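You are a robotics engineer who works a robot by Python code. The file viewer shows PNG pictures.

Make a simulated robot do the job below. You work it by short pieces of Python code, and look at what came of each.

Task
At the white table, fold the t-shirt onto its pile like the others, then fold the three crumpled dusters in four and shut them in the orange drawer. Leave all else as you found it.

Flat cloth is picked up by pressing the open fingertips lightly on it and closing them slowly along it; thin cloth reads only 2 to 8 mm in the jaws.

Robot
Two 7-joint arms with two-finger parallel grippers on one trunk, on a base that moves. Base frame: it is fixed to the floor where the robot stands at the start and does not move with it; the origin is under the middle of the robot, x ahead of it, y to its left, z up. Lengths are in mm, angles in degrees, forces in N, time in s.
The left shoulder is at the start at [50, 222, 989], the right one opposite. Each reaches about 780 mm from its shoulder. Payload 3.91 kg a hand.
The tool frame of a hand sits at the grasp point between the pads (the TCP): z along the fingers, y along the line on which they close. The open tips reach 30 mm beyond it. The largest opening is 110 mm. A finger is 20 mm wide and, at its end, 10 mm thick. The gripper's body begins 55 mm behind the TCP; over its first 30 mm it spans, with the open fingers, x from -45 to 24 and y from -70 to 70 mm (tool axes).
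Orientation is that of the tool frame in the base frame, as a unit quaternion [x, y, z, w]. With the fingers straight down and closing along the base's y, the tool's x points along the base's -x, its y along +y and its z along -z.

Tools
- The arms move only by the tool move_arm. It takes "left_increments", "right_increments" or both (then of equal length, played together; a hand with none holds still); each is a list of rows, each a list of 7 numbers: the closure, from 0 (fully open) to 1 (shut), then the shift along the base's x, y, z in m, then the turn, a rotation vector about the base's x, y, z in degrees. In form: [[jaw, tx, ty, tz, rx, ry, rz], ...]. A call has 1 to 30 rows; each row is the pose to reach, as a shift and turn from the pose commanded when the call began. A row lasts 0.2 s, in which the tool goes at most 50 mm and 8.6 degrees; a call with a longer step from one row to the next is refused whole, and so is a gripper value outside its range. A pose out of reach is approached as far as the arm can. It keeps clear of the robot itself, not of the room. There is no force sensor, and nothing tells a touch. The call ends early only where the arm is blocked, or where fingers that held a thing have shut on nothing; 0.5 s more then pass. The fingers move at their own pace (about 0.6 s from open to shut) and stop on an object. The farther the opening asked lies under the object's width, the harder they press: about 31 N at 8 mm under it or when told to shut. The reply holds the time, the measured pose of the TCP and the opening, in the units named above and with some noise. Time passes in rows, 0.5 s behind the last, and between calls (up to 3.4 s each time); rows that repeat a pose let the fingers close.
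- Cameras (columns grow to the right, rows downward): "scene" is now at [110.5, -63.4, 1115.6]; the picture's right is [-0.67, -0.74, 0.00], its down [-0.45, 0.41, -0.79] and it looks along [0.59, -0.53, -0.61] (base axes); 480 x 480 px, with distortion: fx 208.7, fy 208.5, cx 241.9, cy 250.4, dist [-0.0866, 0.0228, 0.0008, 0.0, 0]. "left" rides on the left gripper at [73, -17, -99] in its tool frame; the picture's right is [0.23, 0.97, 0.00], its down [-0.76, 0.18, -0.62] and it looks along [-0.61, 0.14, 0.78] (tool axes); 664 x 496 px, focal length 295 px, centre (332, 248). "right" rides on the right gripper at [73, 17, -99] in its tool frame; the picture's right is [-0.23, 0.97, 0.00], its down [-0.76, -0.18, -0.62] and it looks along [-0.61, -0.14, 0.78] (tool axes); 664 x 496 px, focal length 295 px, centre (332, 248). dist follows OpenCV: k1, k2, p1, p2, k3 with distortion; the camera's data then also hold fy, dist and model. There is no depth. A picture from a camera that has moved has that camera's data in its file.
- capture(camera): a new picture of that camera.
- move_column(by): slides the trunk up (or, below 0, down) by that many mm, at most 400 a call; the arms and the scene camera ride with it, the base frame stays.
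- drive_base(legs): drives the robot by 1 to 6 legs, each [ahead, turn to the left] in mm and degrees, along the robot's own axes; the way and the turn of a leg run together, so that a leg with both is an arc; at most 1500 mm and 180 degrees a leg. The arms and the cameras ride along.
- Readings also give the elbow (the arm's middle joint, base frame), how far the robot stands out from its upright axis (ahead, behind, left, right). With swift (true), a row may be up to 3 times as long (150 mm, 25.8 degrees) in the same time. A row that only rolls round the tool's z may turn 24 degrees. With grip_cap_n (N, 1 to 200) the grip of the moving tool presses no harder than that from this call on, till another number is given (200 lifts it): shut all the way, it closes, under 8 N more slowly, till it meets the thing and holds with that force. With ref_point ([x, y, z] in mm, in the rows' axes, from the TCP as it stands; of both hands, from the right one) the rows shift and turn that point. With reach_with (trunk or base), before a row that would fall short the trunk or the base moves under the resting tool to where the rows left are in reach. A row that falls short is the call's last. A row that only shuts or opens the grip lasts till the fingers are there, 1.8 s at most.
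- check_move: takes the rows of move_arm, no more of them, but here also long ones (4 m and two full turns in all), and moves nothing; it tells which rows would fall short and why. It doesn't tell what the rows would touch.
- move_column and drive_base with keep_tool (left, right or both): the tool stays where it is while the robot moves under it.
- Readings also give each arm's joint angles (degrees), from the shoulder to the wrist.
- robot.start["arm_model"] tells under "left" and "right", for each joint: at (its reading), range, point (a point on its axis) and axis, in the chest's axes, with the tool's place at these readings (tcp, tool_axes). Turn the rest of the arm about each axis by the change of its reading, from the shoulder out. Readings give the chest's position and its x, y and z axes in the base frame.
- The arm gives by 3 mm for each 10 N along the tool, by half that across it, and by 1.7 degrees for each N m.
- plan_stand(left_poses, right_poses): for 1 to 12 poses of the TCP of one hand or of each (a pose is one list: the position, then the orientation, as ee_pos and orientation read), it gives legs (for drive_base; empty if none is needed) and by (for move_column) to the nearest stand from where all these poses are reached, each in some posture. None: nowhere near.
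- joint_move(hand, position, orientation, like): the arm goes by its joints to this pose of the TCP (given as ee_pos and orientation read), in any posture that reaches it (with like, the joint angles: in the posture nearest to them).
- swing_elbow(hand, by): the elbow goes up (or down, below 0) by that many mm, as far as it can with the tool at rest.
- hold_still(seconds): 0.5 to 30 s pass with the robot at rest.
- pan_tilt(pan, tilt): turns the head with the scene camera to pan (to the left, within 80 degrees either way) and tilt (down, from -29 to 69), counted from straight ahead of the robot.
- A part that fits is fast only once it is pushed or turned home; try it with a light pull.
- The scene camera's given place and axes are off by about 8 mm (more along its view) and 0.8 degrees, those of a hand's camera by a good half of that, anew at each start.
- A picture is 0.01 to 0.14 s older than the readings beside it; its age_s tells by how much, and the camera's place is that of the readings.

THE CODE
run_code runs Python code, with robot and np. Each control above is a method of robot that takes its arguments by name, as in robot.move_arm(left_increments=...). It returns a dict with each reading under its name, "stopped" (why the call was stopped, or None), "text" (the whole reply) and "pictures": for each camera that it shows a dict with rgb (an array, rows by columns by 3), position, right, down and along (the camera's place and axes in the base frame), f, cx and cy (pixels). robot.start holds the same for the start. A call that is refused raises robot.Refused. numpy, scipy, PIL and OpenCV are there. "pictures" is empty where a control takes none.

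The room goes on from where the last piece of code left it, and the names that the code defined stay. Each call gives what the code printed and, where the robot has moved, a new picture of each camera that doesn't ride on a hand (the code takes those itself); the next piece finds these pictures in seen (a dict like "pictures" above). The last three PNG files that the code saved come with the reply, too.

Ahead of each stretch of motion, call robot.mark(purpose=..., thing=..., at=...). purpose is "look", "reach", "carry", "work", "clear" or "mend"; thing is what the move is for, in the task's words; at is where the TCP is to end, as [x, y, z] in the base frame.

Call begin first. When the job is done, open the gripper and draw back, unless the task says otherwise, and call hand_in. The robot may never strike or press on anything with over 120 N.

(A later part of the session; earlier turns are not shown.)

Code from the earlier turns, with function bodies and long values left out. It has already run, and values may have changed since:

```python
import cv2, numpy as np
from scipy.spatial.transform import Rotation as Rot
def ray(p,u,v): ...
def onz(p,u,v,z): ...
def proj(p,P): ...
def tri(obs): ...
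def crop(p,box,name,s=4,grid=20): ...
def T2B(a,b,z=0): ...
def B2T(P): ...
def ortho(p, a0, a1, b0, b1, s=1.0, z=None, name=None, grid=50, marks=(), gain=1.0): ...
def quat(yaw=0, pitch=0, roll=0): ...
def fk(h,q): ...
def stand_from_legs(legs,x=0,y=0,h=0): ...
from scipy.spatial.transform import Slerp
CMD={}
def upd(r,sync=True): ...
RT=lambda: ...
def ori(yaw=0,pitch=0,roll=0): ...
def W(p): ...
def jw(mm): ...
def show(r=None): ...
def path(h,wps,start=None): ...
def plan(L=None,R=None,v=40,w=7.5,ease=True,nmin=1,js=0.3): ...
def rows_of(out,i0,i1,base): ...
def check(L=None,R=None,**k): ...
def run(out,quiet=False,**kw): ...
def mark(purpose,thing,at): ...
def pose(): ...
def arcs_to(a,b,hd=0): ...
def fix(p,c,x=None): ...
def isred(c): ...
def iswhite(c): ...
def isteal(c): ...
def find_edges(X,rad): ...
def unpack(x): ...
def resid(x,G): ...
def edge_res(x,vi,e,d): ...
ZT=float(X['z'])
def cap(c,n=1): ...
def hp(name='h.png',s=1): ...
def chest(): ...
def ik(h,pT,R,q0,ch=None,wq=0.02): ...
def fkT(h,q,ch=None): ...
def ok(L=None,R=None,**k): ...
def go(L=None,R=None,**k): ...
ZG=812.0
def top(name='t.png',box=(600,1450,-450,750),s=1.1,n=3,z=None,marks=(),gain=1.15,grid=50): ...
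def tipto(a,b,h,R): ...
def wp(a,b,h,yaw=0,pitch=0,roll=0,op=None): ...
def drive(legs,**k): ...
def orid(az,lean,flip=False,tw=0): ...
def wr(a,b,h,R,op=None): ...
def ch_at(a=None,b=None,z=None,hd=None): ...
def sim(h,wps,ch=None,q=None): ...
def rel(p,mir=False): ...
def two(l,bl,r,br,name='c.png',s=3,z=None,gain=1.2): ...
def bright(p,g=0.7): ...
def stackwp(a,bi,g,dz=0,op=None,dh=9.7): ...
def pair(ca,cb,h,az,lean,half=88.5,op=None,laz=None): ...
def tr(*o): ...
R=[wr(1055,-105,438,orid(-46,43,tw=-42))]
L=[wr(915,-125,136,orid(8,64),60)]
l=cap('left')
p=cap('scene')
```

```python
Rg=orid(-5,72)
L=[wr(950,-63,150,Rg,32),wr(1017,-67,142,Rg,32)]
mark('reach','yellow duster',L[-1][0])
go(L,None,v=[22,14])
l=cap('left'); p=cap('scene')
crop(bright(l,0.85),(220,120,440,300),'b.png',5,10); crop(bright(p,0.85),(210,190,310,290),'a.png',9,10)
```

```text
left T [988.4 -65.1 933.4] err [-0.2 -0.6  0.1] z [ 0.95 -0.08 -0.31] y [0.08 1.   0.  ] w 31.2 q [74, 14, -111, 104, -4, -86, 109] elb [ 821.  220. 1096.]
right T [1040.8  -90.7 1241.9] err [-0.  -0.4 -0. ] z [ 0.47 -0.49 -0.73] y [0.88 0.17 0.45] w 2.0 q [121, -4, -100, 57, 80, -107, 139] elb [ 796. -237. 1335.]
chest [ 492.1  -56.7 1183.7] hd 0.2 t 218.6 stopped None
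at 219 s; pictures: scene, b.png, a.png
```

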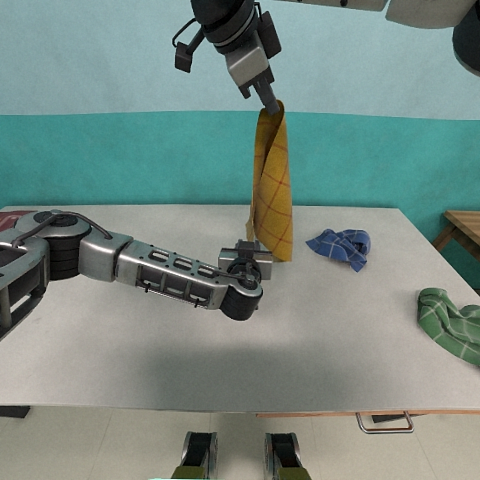

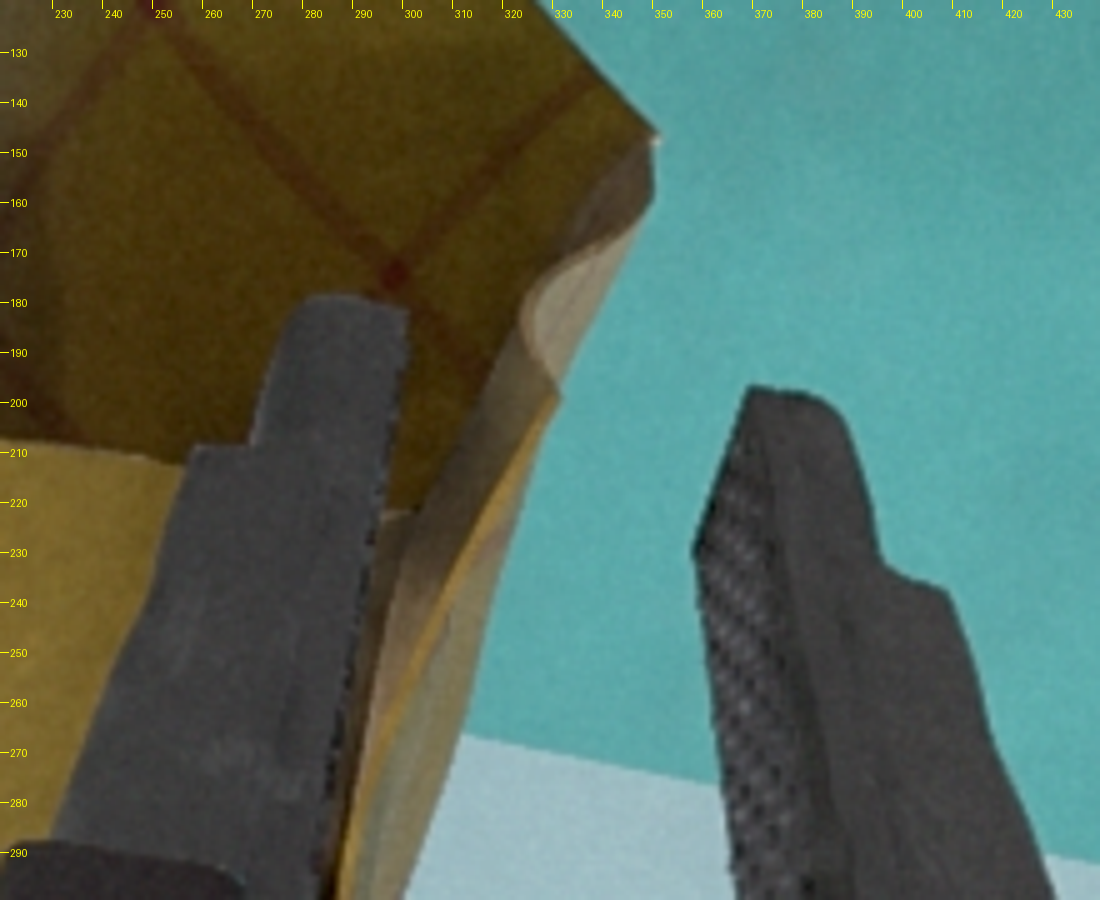

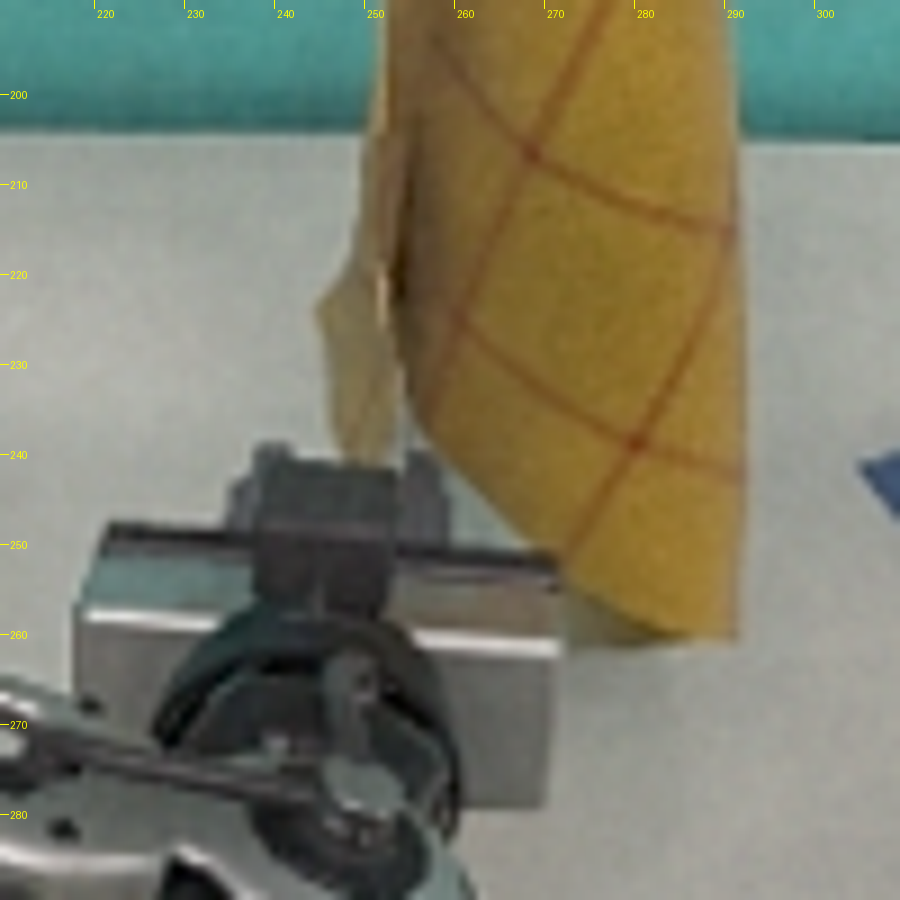

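```python
mark('work','yellow duster',L[-1][0])
go([wr(1018,-69,141,Rg,0)],None,v=5,js=0.08)
l=cap('left'); crop(bright(l,0.85),(220,120,440,300),'b.png',5,10)
```

```text
left T [989.6 -67.  932.5] err [-0.  -0.4  0.2] z [ 0.95 -0.08 -0.31] y [0.08 1.   0.  ] w 2.0 q [74, 13, -111, 103, -5, -86, 109] elb [ 821.  218. 1094.]
right T [1040.8  -90.7 1242. ] err [-0.  -0.4  0.1] z [ 0.47 -0.49 -0.73] y [0.88 0.17 0.45] w 2.0 q [121, -4, -100, 57, 80, -107, 139] elb [ 796. -237. 1335.]
chest [ 492.1  -56.7 1183.7] hd 0.2 t 221.3 stopped None
at 221 s; pictures: scene, b.png
```

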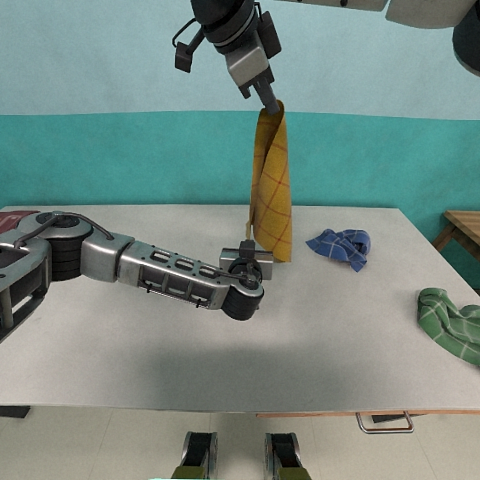

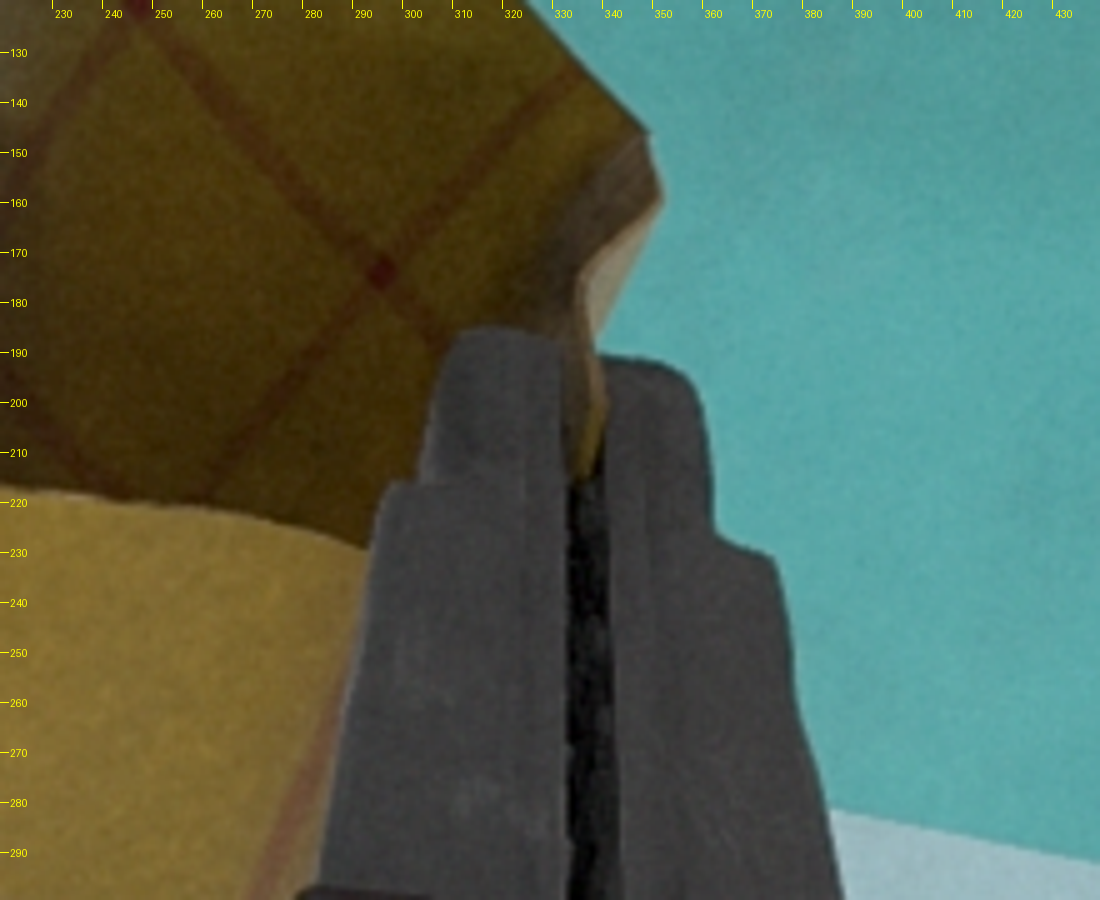

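```python
def tips(h):
    P,R=CMD[h]; return B2T(P+R.apply([0,0,30]))-[0,0,ZG-30]
def spread(Ld,Rd,cen,length,n=4,RLmid=None):
    l0,r0=tips('left'),tips('right'); c0=(l0+r0)/2; d0=l0-r0; n0=np.linalg.norm(d0); d0/=n0; d1=np.array([0,1.,0])
    ang=np.arccos(d0@d1); sl=Slerp([0,1],Rot.concatenate([CMD['left'][1],Ld])); sr=Slerp([0,1],Rot.concatenate([CMD['right'][1],Rd]))
    L=[];R=[]
    for t in np.linspace(0,1,n+1)[1:]:
        d=(np.sin((1-t)*ang)*d0+np.sin(t*ang)*d1)/np.sin(ang); c=c0+(np.array(cen)-c0)*t; ln=n0+(length-n0)*t-14*np.sin(np.pi*t)
        L.append(wr(*(c+d*ln/2),sl(t))); R.append(wr(*(c-d*ln/2),sr(t)))
    return L,R
L,R=spread(ori(-90,45,0),ori(-90,40,25),(1080,-50,385),296)
sim('left',L);sim('right',R)
mark('work','yellow duster',L[-1][0])
go(L,R,v=26,w=7)
```

```text
left [1005.   -6.  980.] [  90   27 -115  115    9  -74   88] err 0.0 elb [ 815.  283. 1175.] wr [ 834.   19. 1060.]
left [1022.   42. 1041.] [ 108   35 -120  117   30  -60   59] err 0.0 elb [ 785.  323. 1255.] wr [ 863.   68. 1143.]
left [1040.   78. 1112.] [ 123   38 -120  111   58  -54   18] err 0.0 elb [ 753.  336. 1307.] wr [ 894.   95. 1232.]
left [1059.   98. 1188.] [ 129   35 -115   98   80  -62  -23] err 0.0 elb [ 744.  323. 1336.] wr [ 924.   98. 1323.]
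right [1047. -137. 1247.] [121  13 -95  73  81 -98 141] err 0.0 elb [ 796. -324. 1334.] wr [ 945.  -86. 1399.]
right [1053. -174. 1237.] [117  27 -90  83  82 -88 140] err 0.0 elb [ 787. -395. 1310.] wr [ 943. -167. 1393.]
right [1058. -200. 1217.] [111  39 -86  90  85 -75 136] err 0.0 elb [ 771. -449. 1274.] wr [ 945. -238. 1366.]
right [1063. -211. 1188.] [103  47 -82  93  90 -62 130] err 0.0 elb [ 754. -483. 1234.] wr [ 952. -291. 1320.]
left T [1058.1   97.9 1188.5] err [-0.7 -0.1  0.3] z [ 0.71  0.   -0.7 ] y [0.7  0.   0.71] w 2.0 q [134, 33, -122, 99, 83, -58, -22] elb [ 735.  314. 1355.]
right T [1061.9 -210.4 1187.9] err [-0.7  0.3  0.1] z [ 0.58  0.42 -0.69] y [ 0.76 -0.    0.64] w 2.0 q [102, 47, -81, 94, 89, -62, 130] elb [ 754. -483. 1232.]
chest [ 492.   -56.7 1183.4] hd 0.2 t 224.6 stopped None
at 225 s; pictures: scene
```

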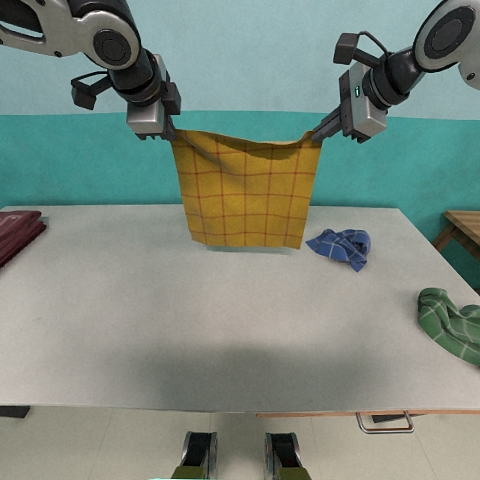

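```python
p=cap('scene'); crop(bright(p,0.85),(120,70,380,320),'a.png',4,20); l,r=hp(s=1.2)
```

```text
at 226 s; pictures: a.png, h.png
```

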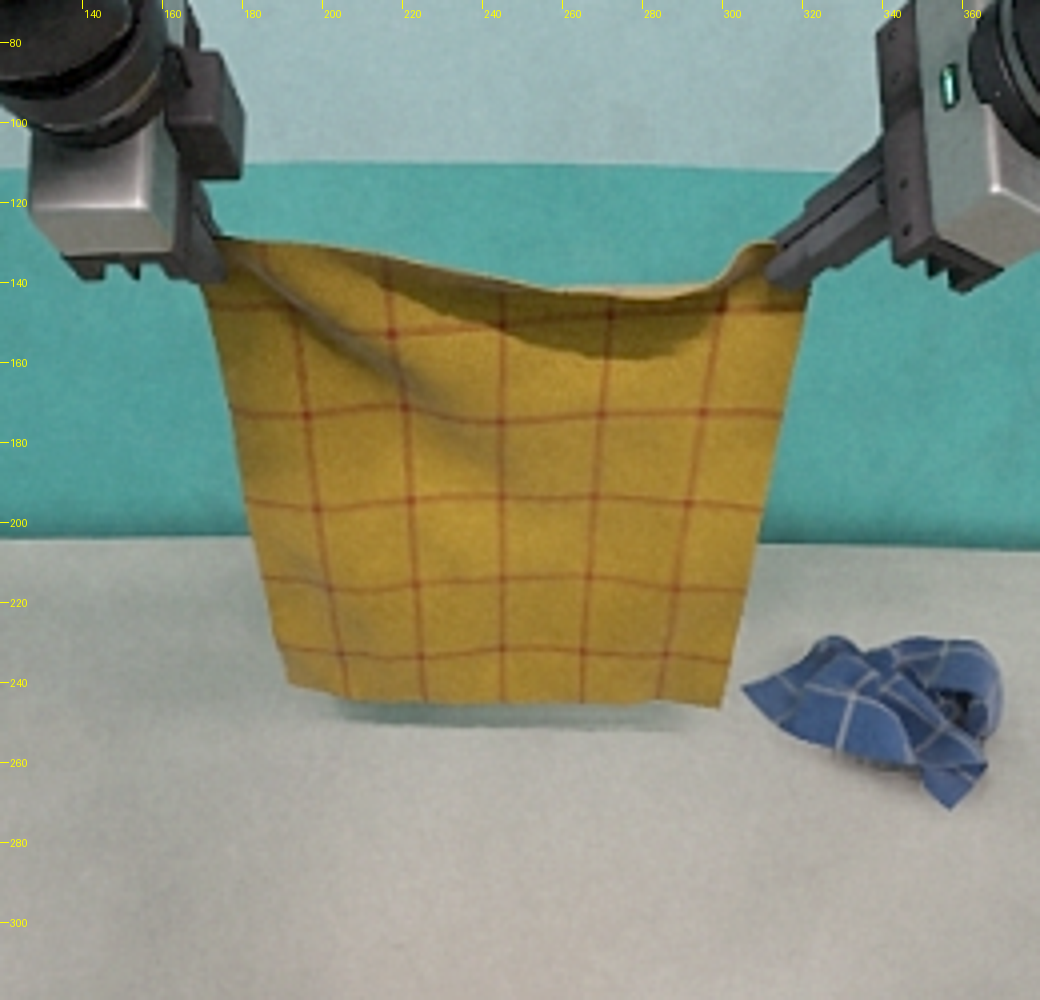

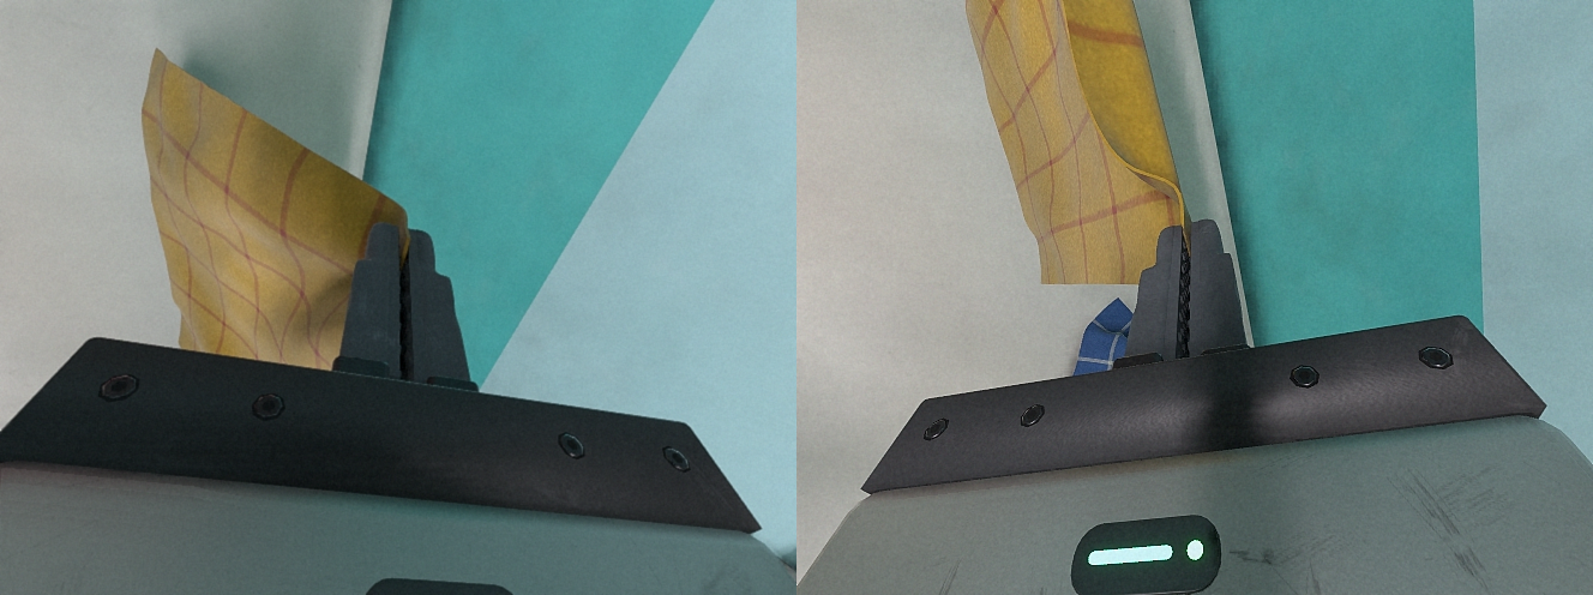

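```python
def hold2(a,h,pitch,cb=-50,w=308,rl=0,rr=25,yl=-90,yr=-90,op=None,da=0):
    return wr(a+da,cb+w/2,h,ori(yl,pitch,rl),op),wr(a-da,cb-w/2,h,ori(yr,pitch,rr),op)
seq=[hold2(1140,345,52),hold2(1115,295,50),hold2(960,190,32),hold2(805,125,12)]
L=[s[0] for s in seq];R=[s[1] for s in seq]
sim('left',L);sim('right',R)
mark('work','yellow duster',L[-1][0])
go(L,R,v=[20,20,28,26],w=7)
p=top(box=(700,1200,-350,250),s=2); l,r=hp(s=1.2)
```

```text
left [1116.  104. 1145.] [ 125   30 -125   92   68  -48  -16] err 0.0 elb [ 766.  302. 1325.] wr [ 967.  104. 1262.]
left [1092.  104. 1096.] [ 122   32 -127   99   61  -49   -7] err 0.0 elb [ 768.  312. 1310.] wr [ 946.  104. 1218.]
left [944. 104. 997.] [ 121   39 -131  124   63  -57    4] err 0.0 elb [ 754.  341. 1297.] wr [ 843.  104. 1159.]
left [799. 104. 936.] [ 117   40 -135  141   69  -59   12] err 0.0 elb [ 758.  347. 1278.] wr [ 759.  104. 1122.]
right [1119. -217. 1144.] [ 94  46 -84  89  78 -45 127] err 0.0 elb [ 764. -478. 1202.] wr [ 983. -297. 1250.]
right [1094. -217. 1094.] [ 90  50 -86  96  72 -42 133] err 0.0 elb [ 751. -492. 1184.] wr [ 962. -297. 1205.]
right [ 946. -217.  995.] [ 83  63 -91 123  68 -49 149] err 0.0 elb [ 694. -536. 1165.] wr [ 855. -297. 1141.]
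right [ 799. -217.  934.] [ 77  72 -97 140  69 -53 158] err 0.0 elb [ 649. -556. 1156.] wr [ 764. -297. 1102.]
left T [798.8 104.1 936.2] err [ 0.   0.1 -0.1] z [ 0.2   0.   -0.98] y [ 0.98 -0.    0.2 ] w 2.0 q [108, 45, -126, 141, 68, -67, 8] elb [ 754.  366. 1242.]
right T [ 798.5 -216.4  933.4] err [-0.8  0.3 -0.2] z [ 0.19  0.43 -0.88] y [0.98 0.   0.21] w 2.0 q [77, 73, -98, 140, 69, -52, 158] elb [ 648. -557. 1157.]
chest [ 492.2  -56.5 1183.8] hd 0.2 t 230.7 stopped None
at 231 s; pictures: scene, t.png, h.png
```

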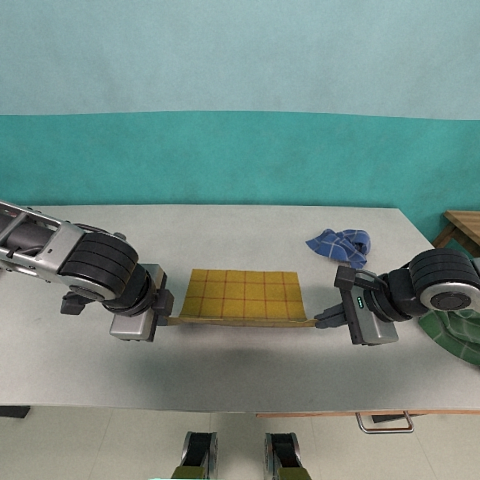

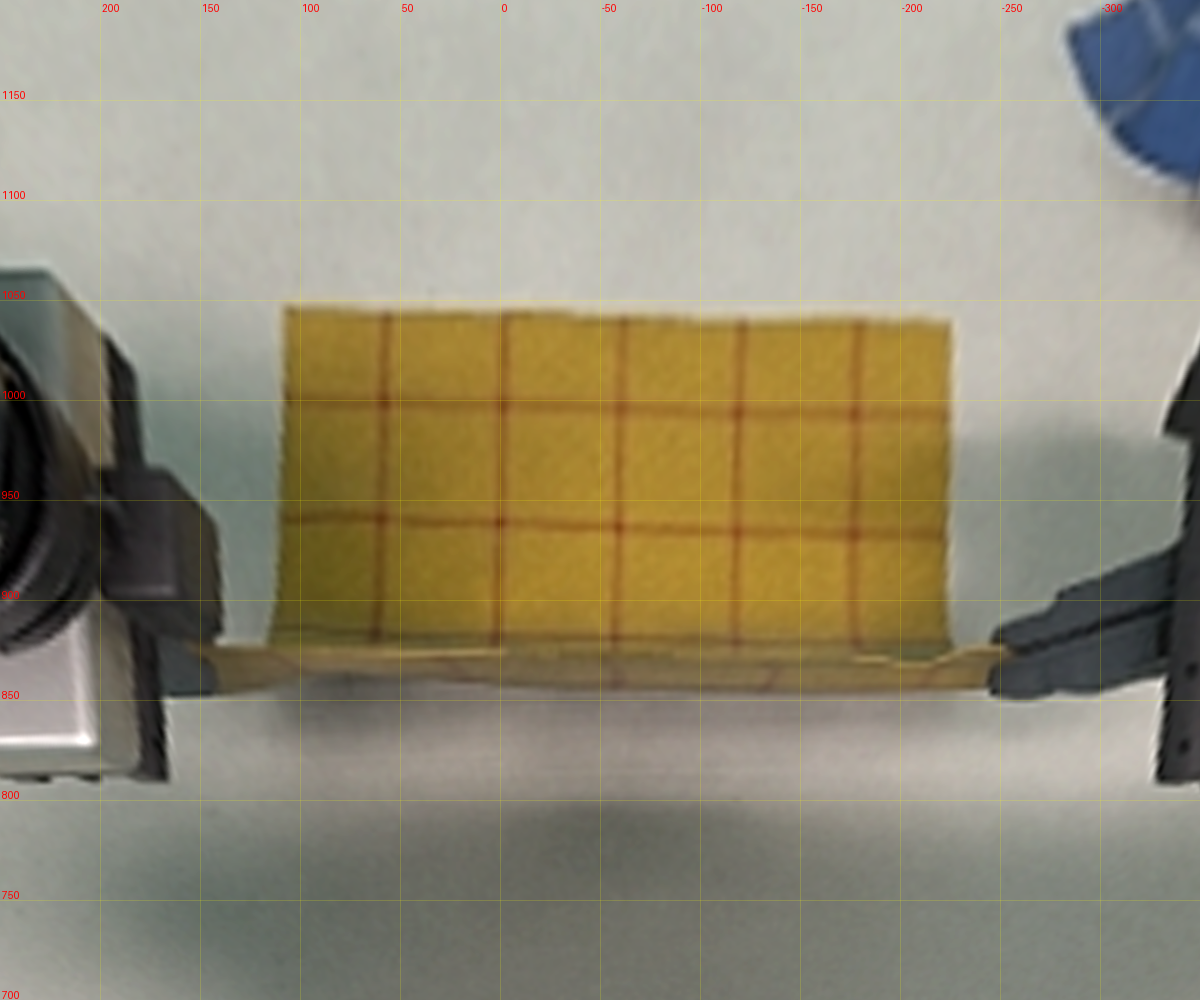

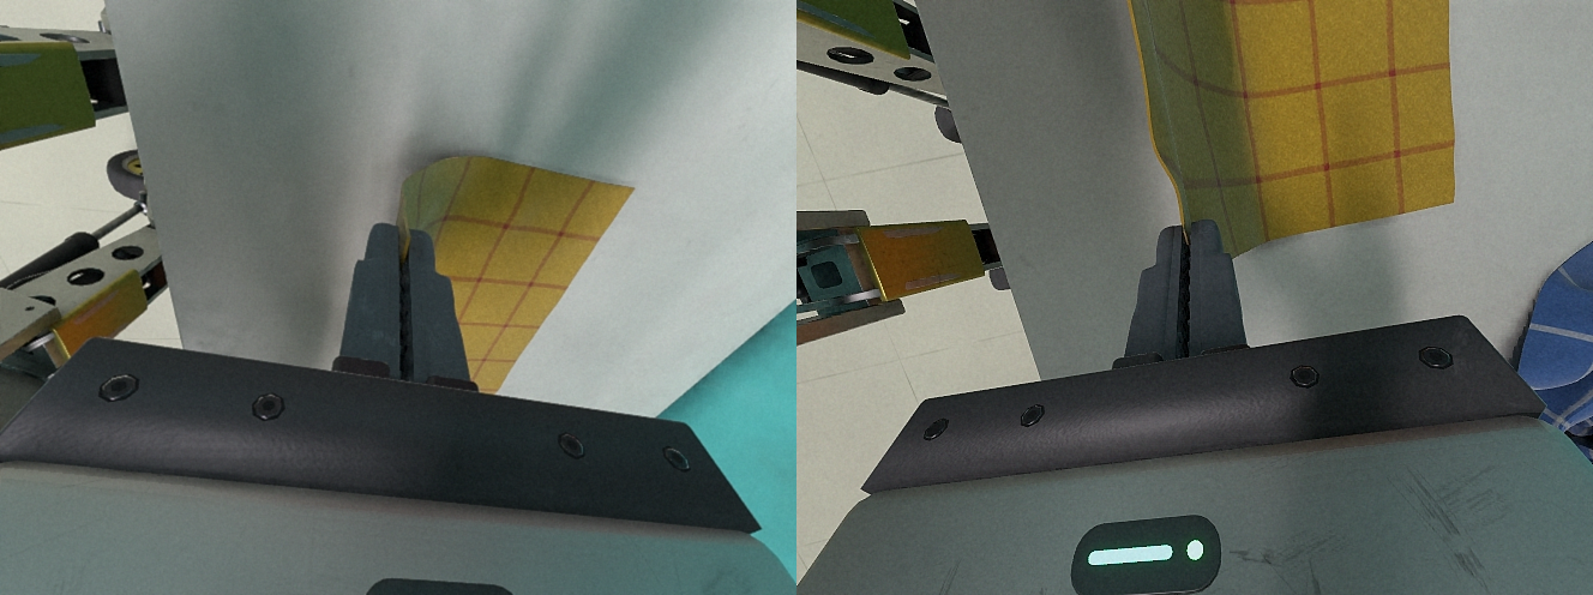

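```python
seq=[hold2(865,132,5,-53),hold2(950,92,-3,-54,da=2),hold2(1003,38,-10,-55,da=3),hold2(1016,14,-12,-55,w=307,da=3)]
L=[s[0] for s in seq];R=[s[1] for s in seq]
mark('work','yellow duster',L[-1][0])
go(L,R,v=[24,26,22,12],w=7)
l,r=hp(s=1.2); two(l,(850,1100,-20,160),r,(850,1100,-280,-100),z=ZT,gain=1.2,s=3)
```

```text
left T [1025.2   98.4  825.1] err [-0.  -0.1 -0.2] z [-0.2   0.   -0.98] y [ 0.98 -0.01 -0.2 ] w 2.0 q [81, 14, -115, 46, 109, -75, -61] elb [ 829.  219. 1130.]
right T [1018.4 -220.7  822.9] err [-0.3  0.4  0.3] z [-0.19  0.42 -0.89] y [ 0.98  0.   -0.21] w 2.0 q [70, 27, -92, 51, 112, -72, 108] elb [ 800. -397. 1091.]
chest [ 492.1  -56.6 1184.2] hd 0.2 t 234.1 stopped None
at 234 s; pictures: scene, a.png, b.png, c.png
```

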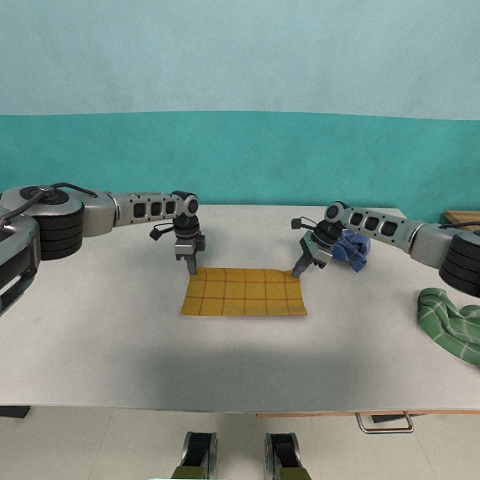

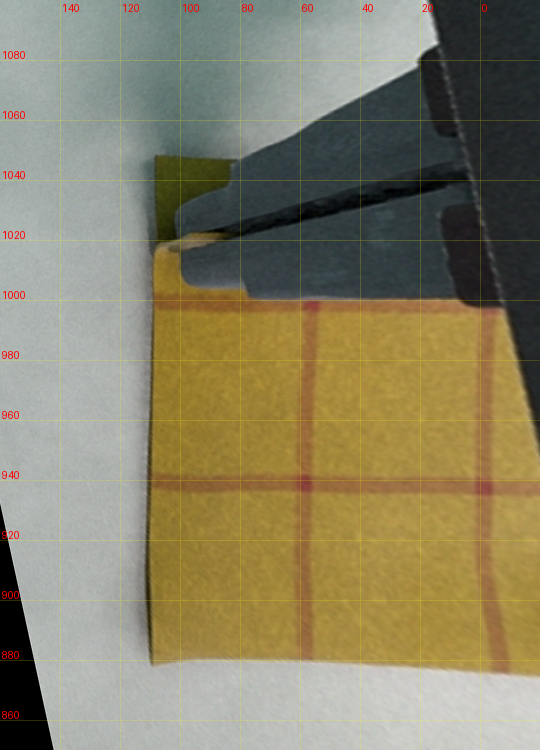

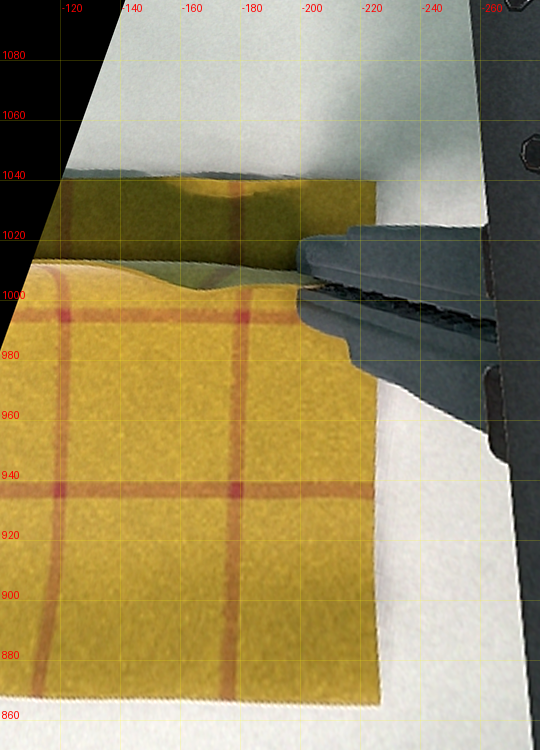

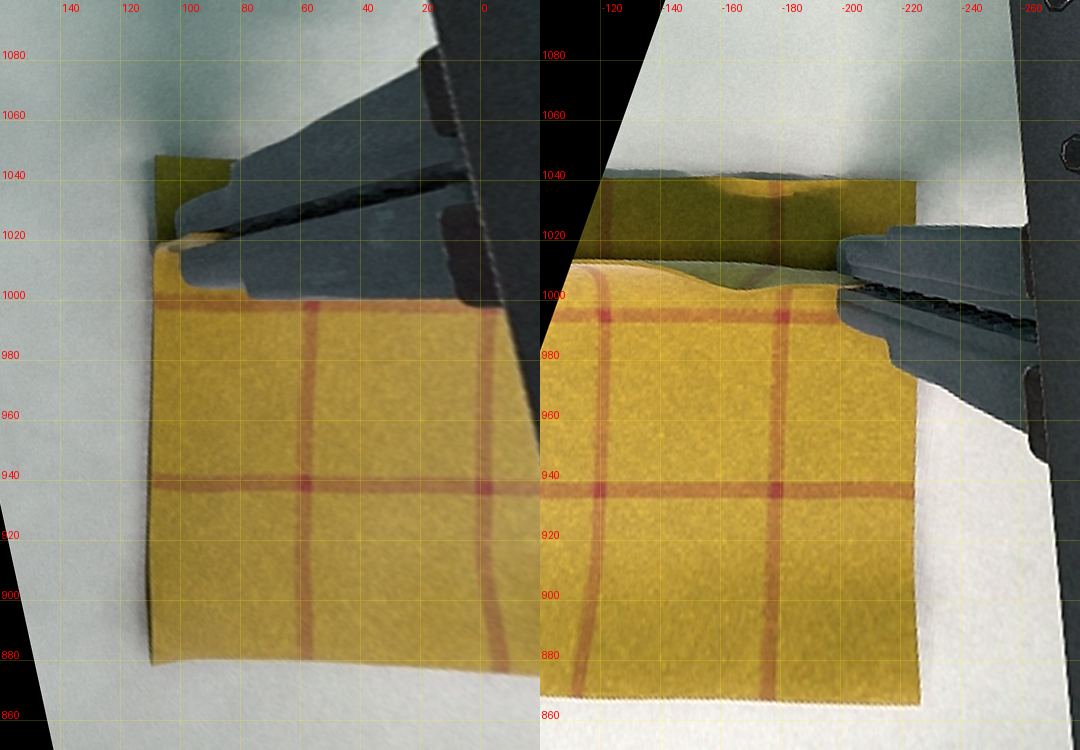

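```python
seq=[hold2(1033,17,-8,-55,w=307,da=3,op=36),hold2(1062,55,6,-55,w=307,da=3,op=40)]
L=[s[0] for s in seq];R=[s[1] for s in seq]
L+=[wr(965,105,45,ori(0,0,-4),40)]
R+=[wr(900,-420,190,ori(-20,0,0),40)]
mark('clear','yellow duster',L[-1][0])
go(L,R,v=[10,20,42],js=0.12,w=8)
p=top(box=(700,1200,-350,250),s=2); l,r=hp(s=1.2)
```

```text
left T [965.3 107.4 857.3] err [0.3 0.3 0.4] z [-0.   -0.07 -1.  ] y [ 0.    1.   -0.07] w 39.8 q [95, 32, -124, 88, 98, -56, 52] elb [ 803.  308. 1193.]
right T [ 899.5 -419.7 1002.7] err [-0.5  0.3  0.7] z [ 0.  0. -1.] y [0.34 0.94 0.  ] w 40.2 q [96, 74, -95, 106, 92, -90, 53] elb [ 646. -559. 1192.]
chest [ 492.   -56.5 1183.2] hd 0.2 t 238.3 stopped None
at 238 s; pictures: scene, t.png, h.png
```

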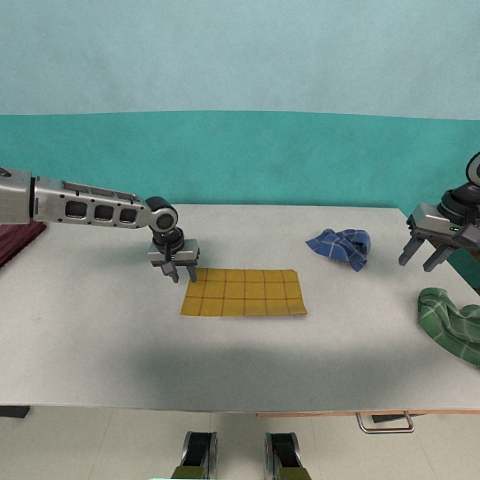

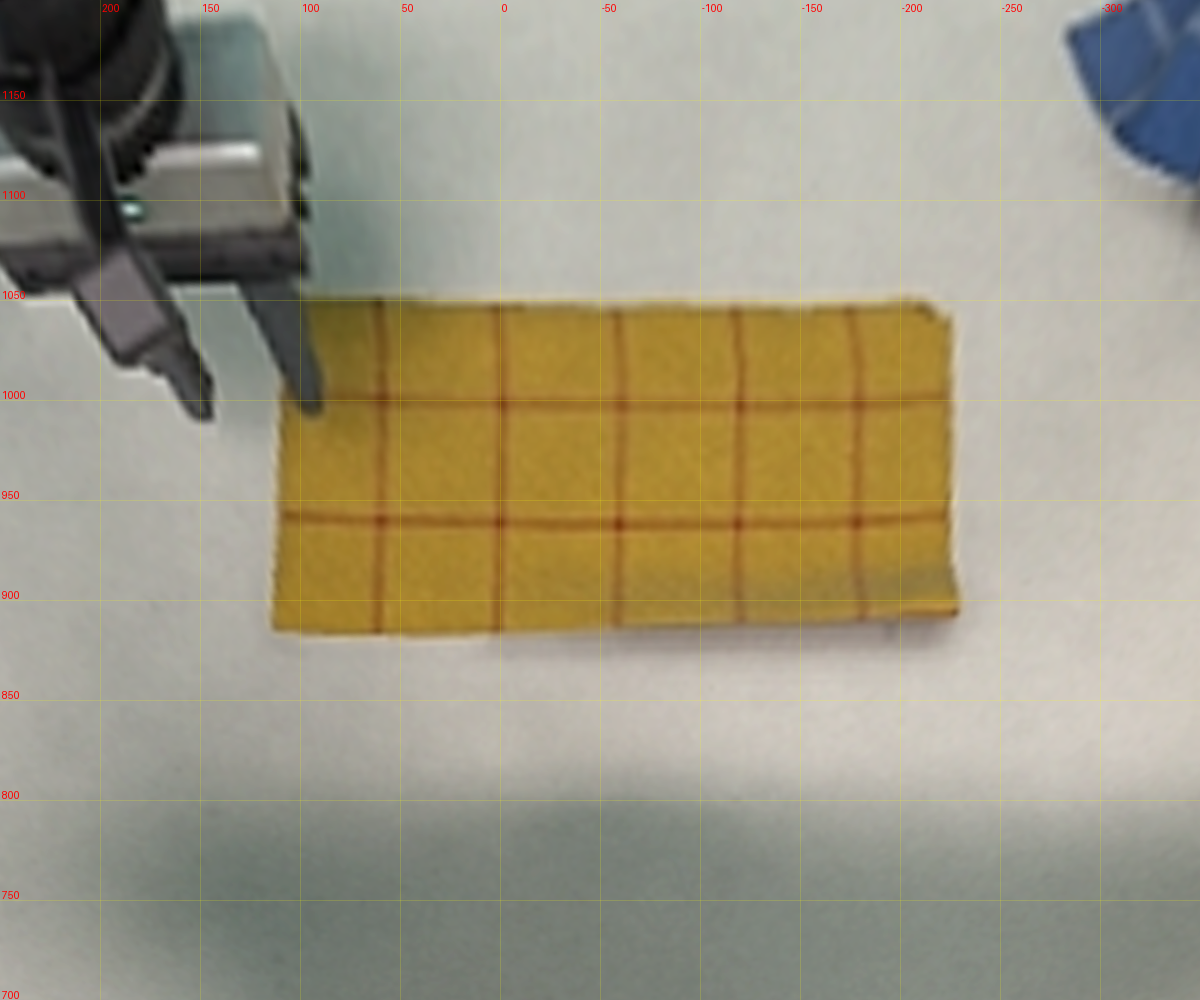

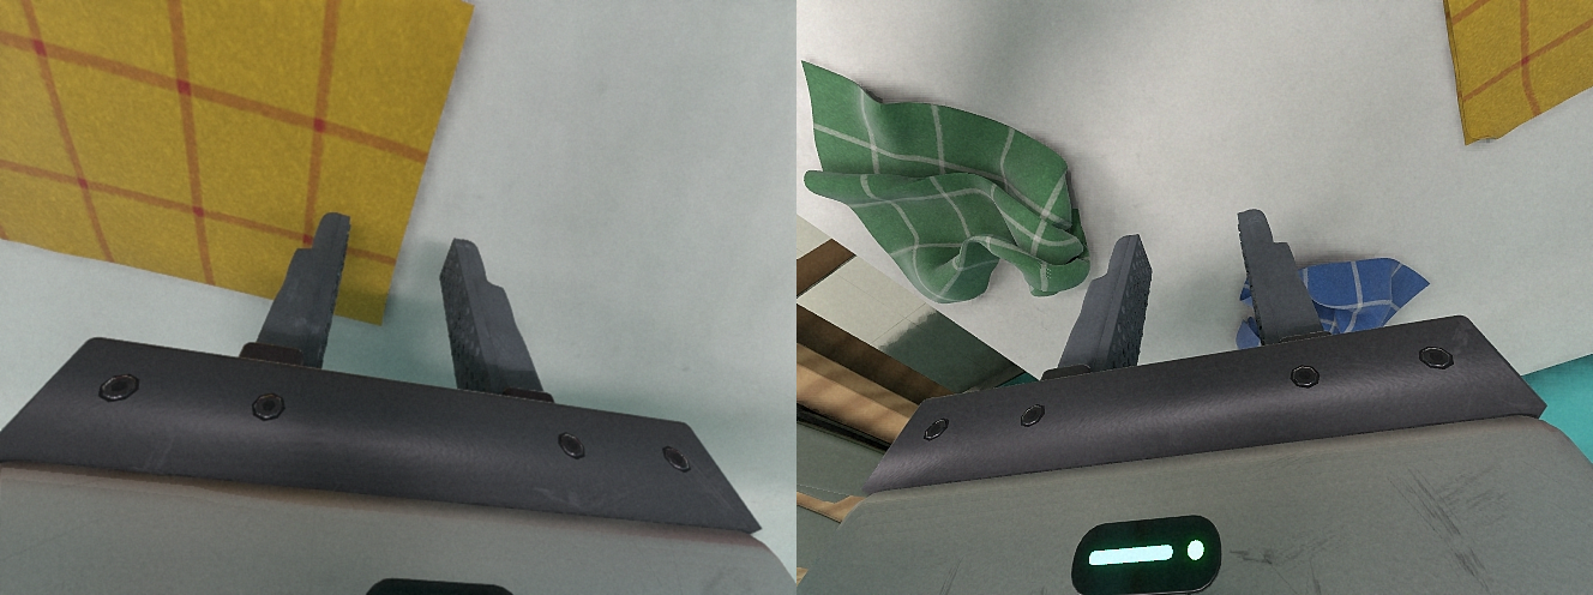

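```python
show()
p=top(box=(660,1400,-800,450),s=0.9)
l,r=hp(s=1)
```

```text
left T [965.3 107.4 857.3] err [0.3 0.3 0.4] z [-0.   -0.07 -1.  ] y [ 0.    1.   -0.07] w 39.8 q [95, 32, -124, 88, 98, -56, 52] elb [ 803.  308. 1193.]
right T [ 899.5 -419.7 1002.7] err [-0.5  0.3  0.7] z [ 0.  0. -1.] y [0.34 0.94 0.  ] w 40.2 q [96, 74, -95, 106, 92, -90, 53] elb [ 646. -559. 1192.]
chest [ 492.   -56.5 1183.2] hd 0.2 t 238.3 stopped None
at 238 s; pictures: t.png, h.png
```

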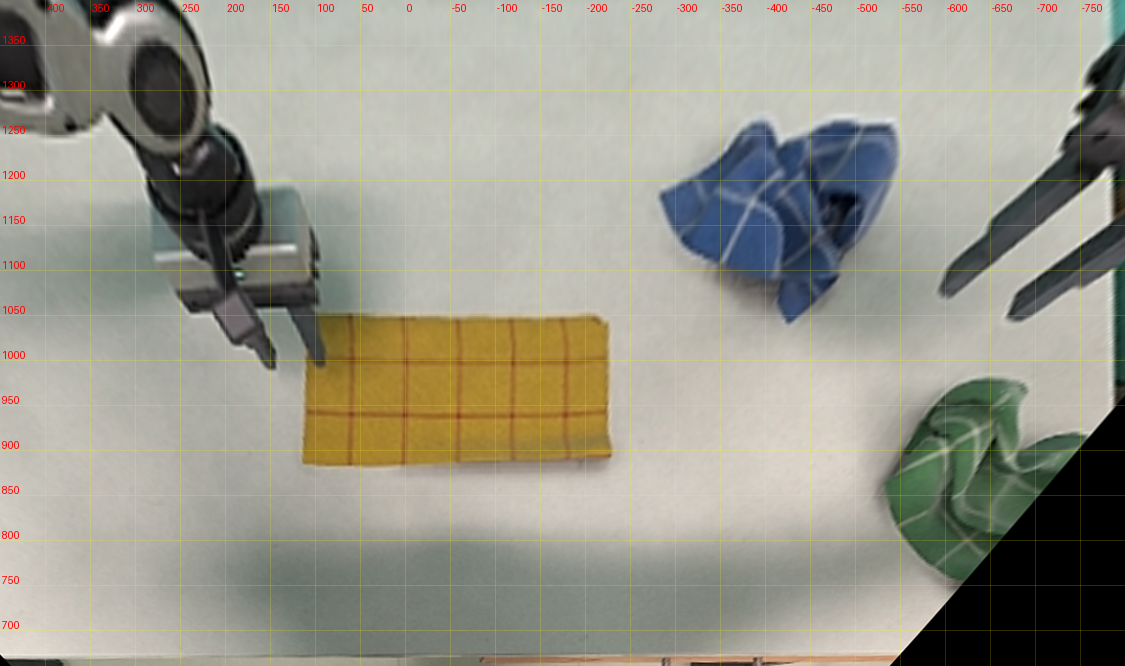

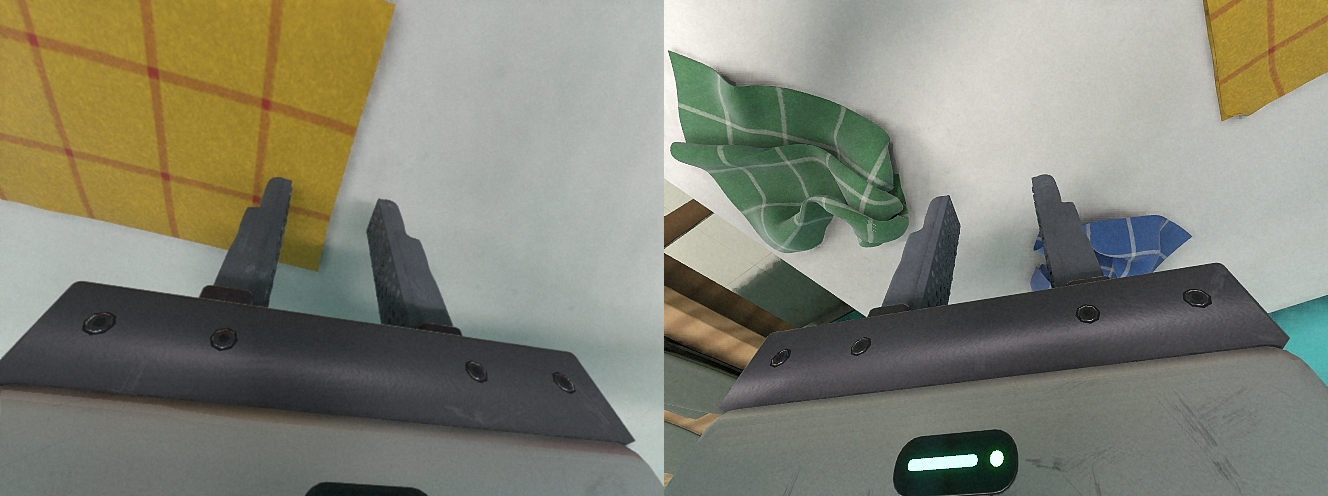

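```python
l=cap('left',3)
ortho(l,860,1080,-40,180,4,name='c.png',grid=20,gain=1.2)
for uv in [(394,4),(319,270),(357,130)]: print(B2T(onz(l,*uv,ZT)))
```

```text
[883.63 112.59 782.1 ]
[1050.04  111.87  782.1 ]
[940.16 111.54 782.1 ]
at 238 s; pictures: c.png
```

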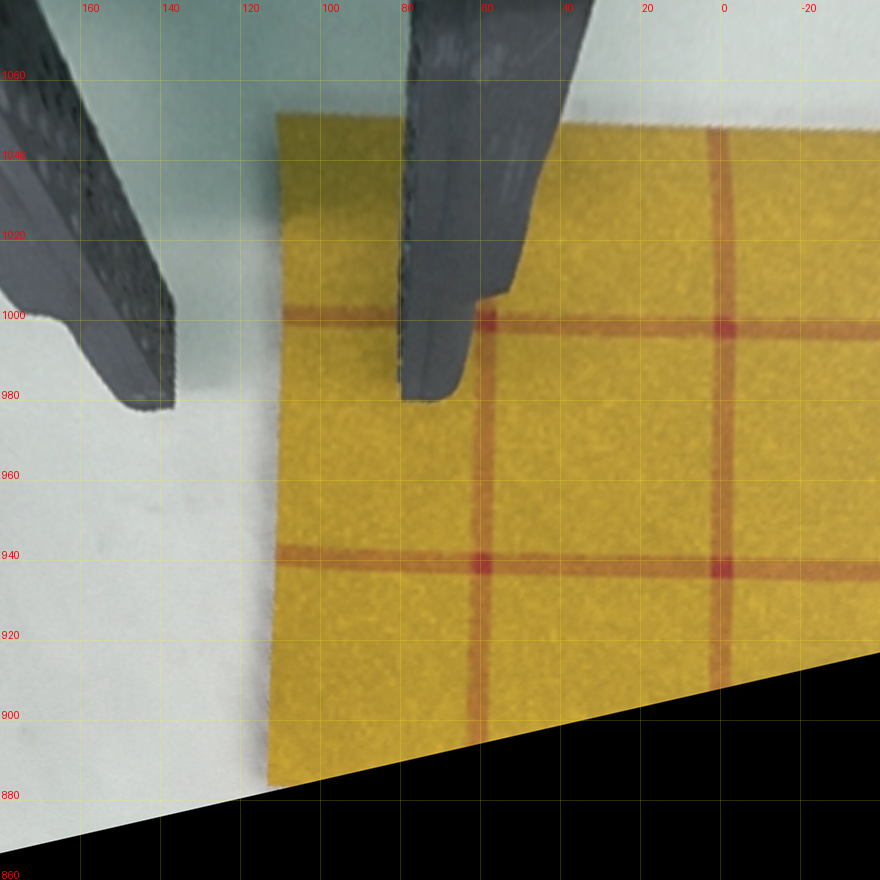

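```python
mark('reach','yellow duster',[966,78,ZG-3])
go(L=[wp(966,95,10,0,0,-4,40),wp(966,95,-3.3,0,0,-4,40)],v=[25,8])
go(L=[wp(966,78,-3.3,0,0,-10,3)],js=0.06,ease=False)
go(L=[wp(966,78,-3.3,0,0,-10,0)],js=0.06,ease=False)
l=cap('left'); crop(l,(150,50,560,330),'c.png',2.5)
```

```text
left T [965.9  96.6 811.7] err [-0.1 -0.5  3.1] z [-0.   -0.07 -1.  ] y [ 0.    1.   -0.07] w 40.2 q [88, 28, -124, 83, 96, -53, 52] elb [ 812.  290. 1163.]
right T [ 899.  -419.9 1002.3] err [-1.   0.1  0.3] z [ 0.  0. -1.] y [0.34 0.94 0.  ] w 40.2 q [96, 74, -95, 106, 92, -90, 53] elb [ 646. -559. 1192.]
chest [ 491.2  -56.7 1183.4] hd 0.2 t 239.5 stopped None
left T [967.5  83.5 812.1] err [1.5 0.3 3.9] z [ 0.   -0.17 -0.99] y [-0.    0.99 -0.17] w 2.7 q [87, 29, -122, 82, 99, -49, 48] elb [ 808.  297. 1157.]
right T [ 898.9 -419.9 1002.3] err [-1.1  0.1  0.3] z [ 0.  0. -1.] y [0.34 0.94 0.  ] w 40.2 q [95, 74, -95, 106, 92, -90, 53] elb [ 646. -559. 1192.]
chest [ 491.3  -56.4 1183.9] hd 0.2 t 241.0 stopped None
left T [967.6  83.5 812.1] err [1.6 0.3 3.9] z [ 0.   -0.17 -0.98] y [-0.    0.98 -0.17] w 2.7 q [87, 29, -122, 82, 99, -49, 48] elb [ 808.  297. 1157.]
right T [ 899.1 -419.9 1002.2] err [-0.9  0.1  0.2] z [ 0.  0. -1.] y [0.34 0.94 0.  ] w 40.2 q [95, 74, -95, 106, 92, -90, 53] elb [ 646. -559. 1192.]
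chest [ 491.4  -56.6 1183.9] hd 0.2 t 246.2 stopped None
at 246 s; pictures: scene, c.png
```

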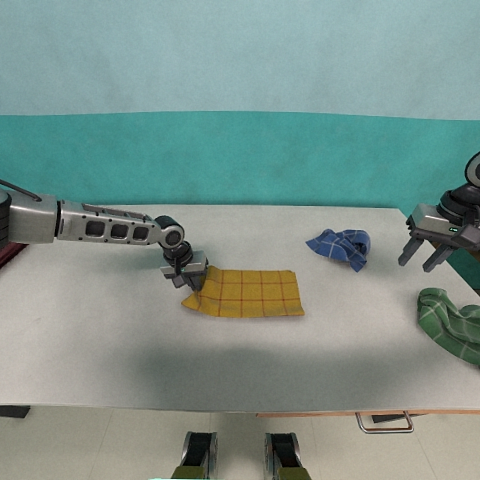

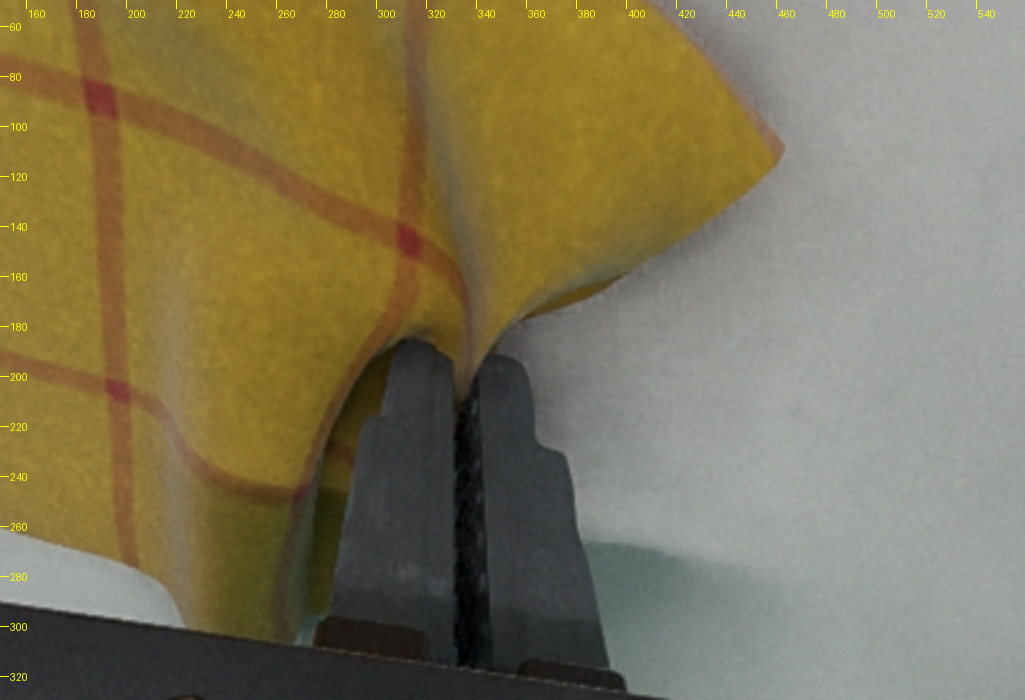

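```python
mark('work','yellow duster',[966,120,ZG+45])
go(L=[wp(966,88,15,0,0,-6),wp(966,115,50,0,0,5)],v=25)
p=cap('scene',3); crop(p,(140,220,320,340),'s.png',6)
l,r=hp()
```

```text
left T [966.1 112.9 861.9] err [0.1 0.5 0. ] z [ 0.    0.08 -1.  ] y [-0.    1.    0.08] w 2.7 q [96, 27, -126, 88, 95, -62, 58] elb [ 812.  289. 1202.]
right T [ 899.6 -419.7 1002.2] err [-0.4  0.3  0.2] z [-0. -0. -1.] y [ 0.34  0.94 -0.  ] w 40.2 q [96, 74, -95, 106, 92, -90, 53] elb [ 646. -559. 1192.]
chest [ 492.   -56.5 1183.9] hd 0.2 t 247.5 stopped None
at 248 s; pictures: scene, s.png, h.png
```

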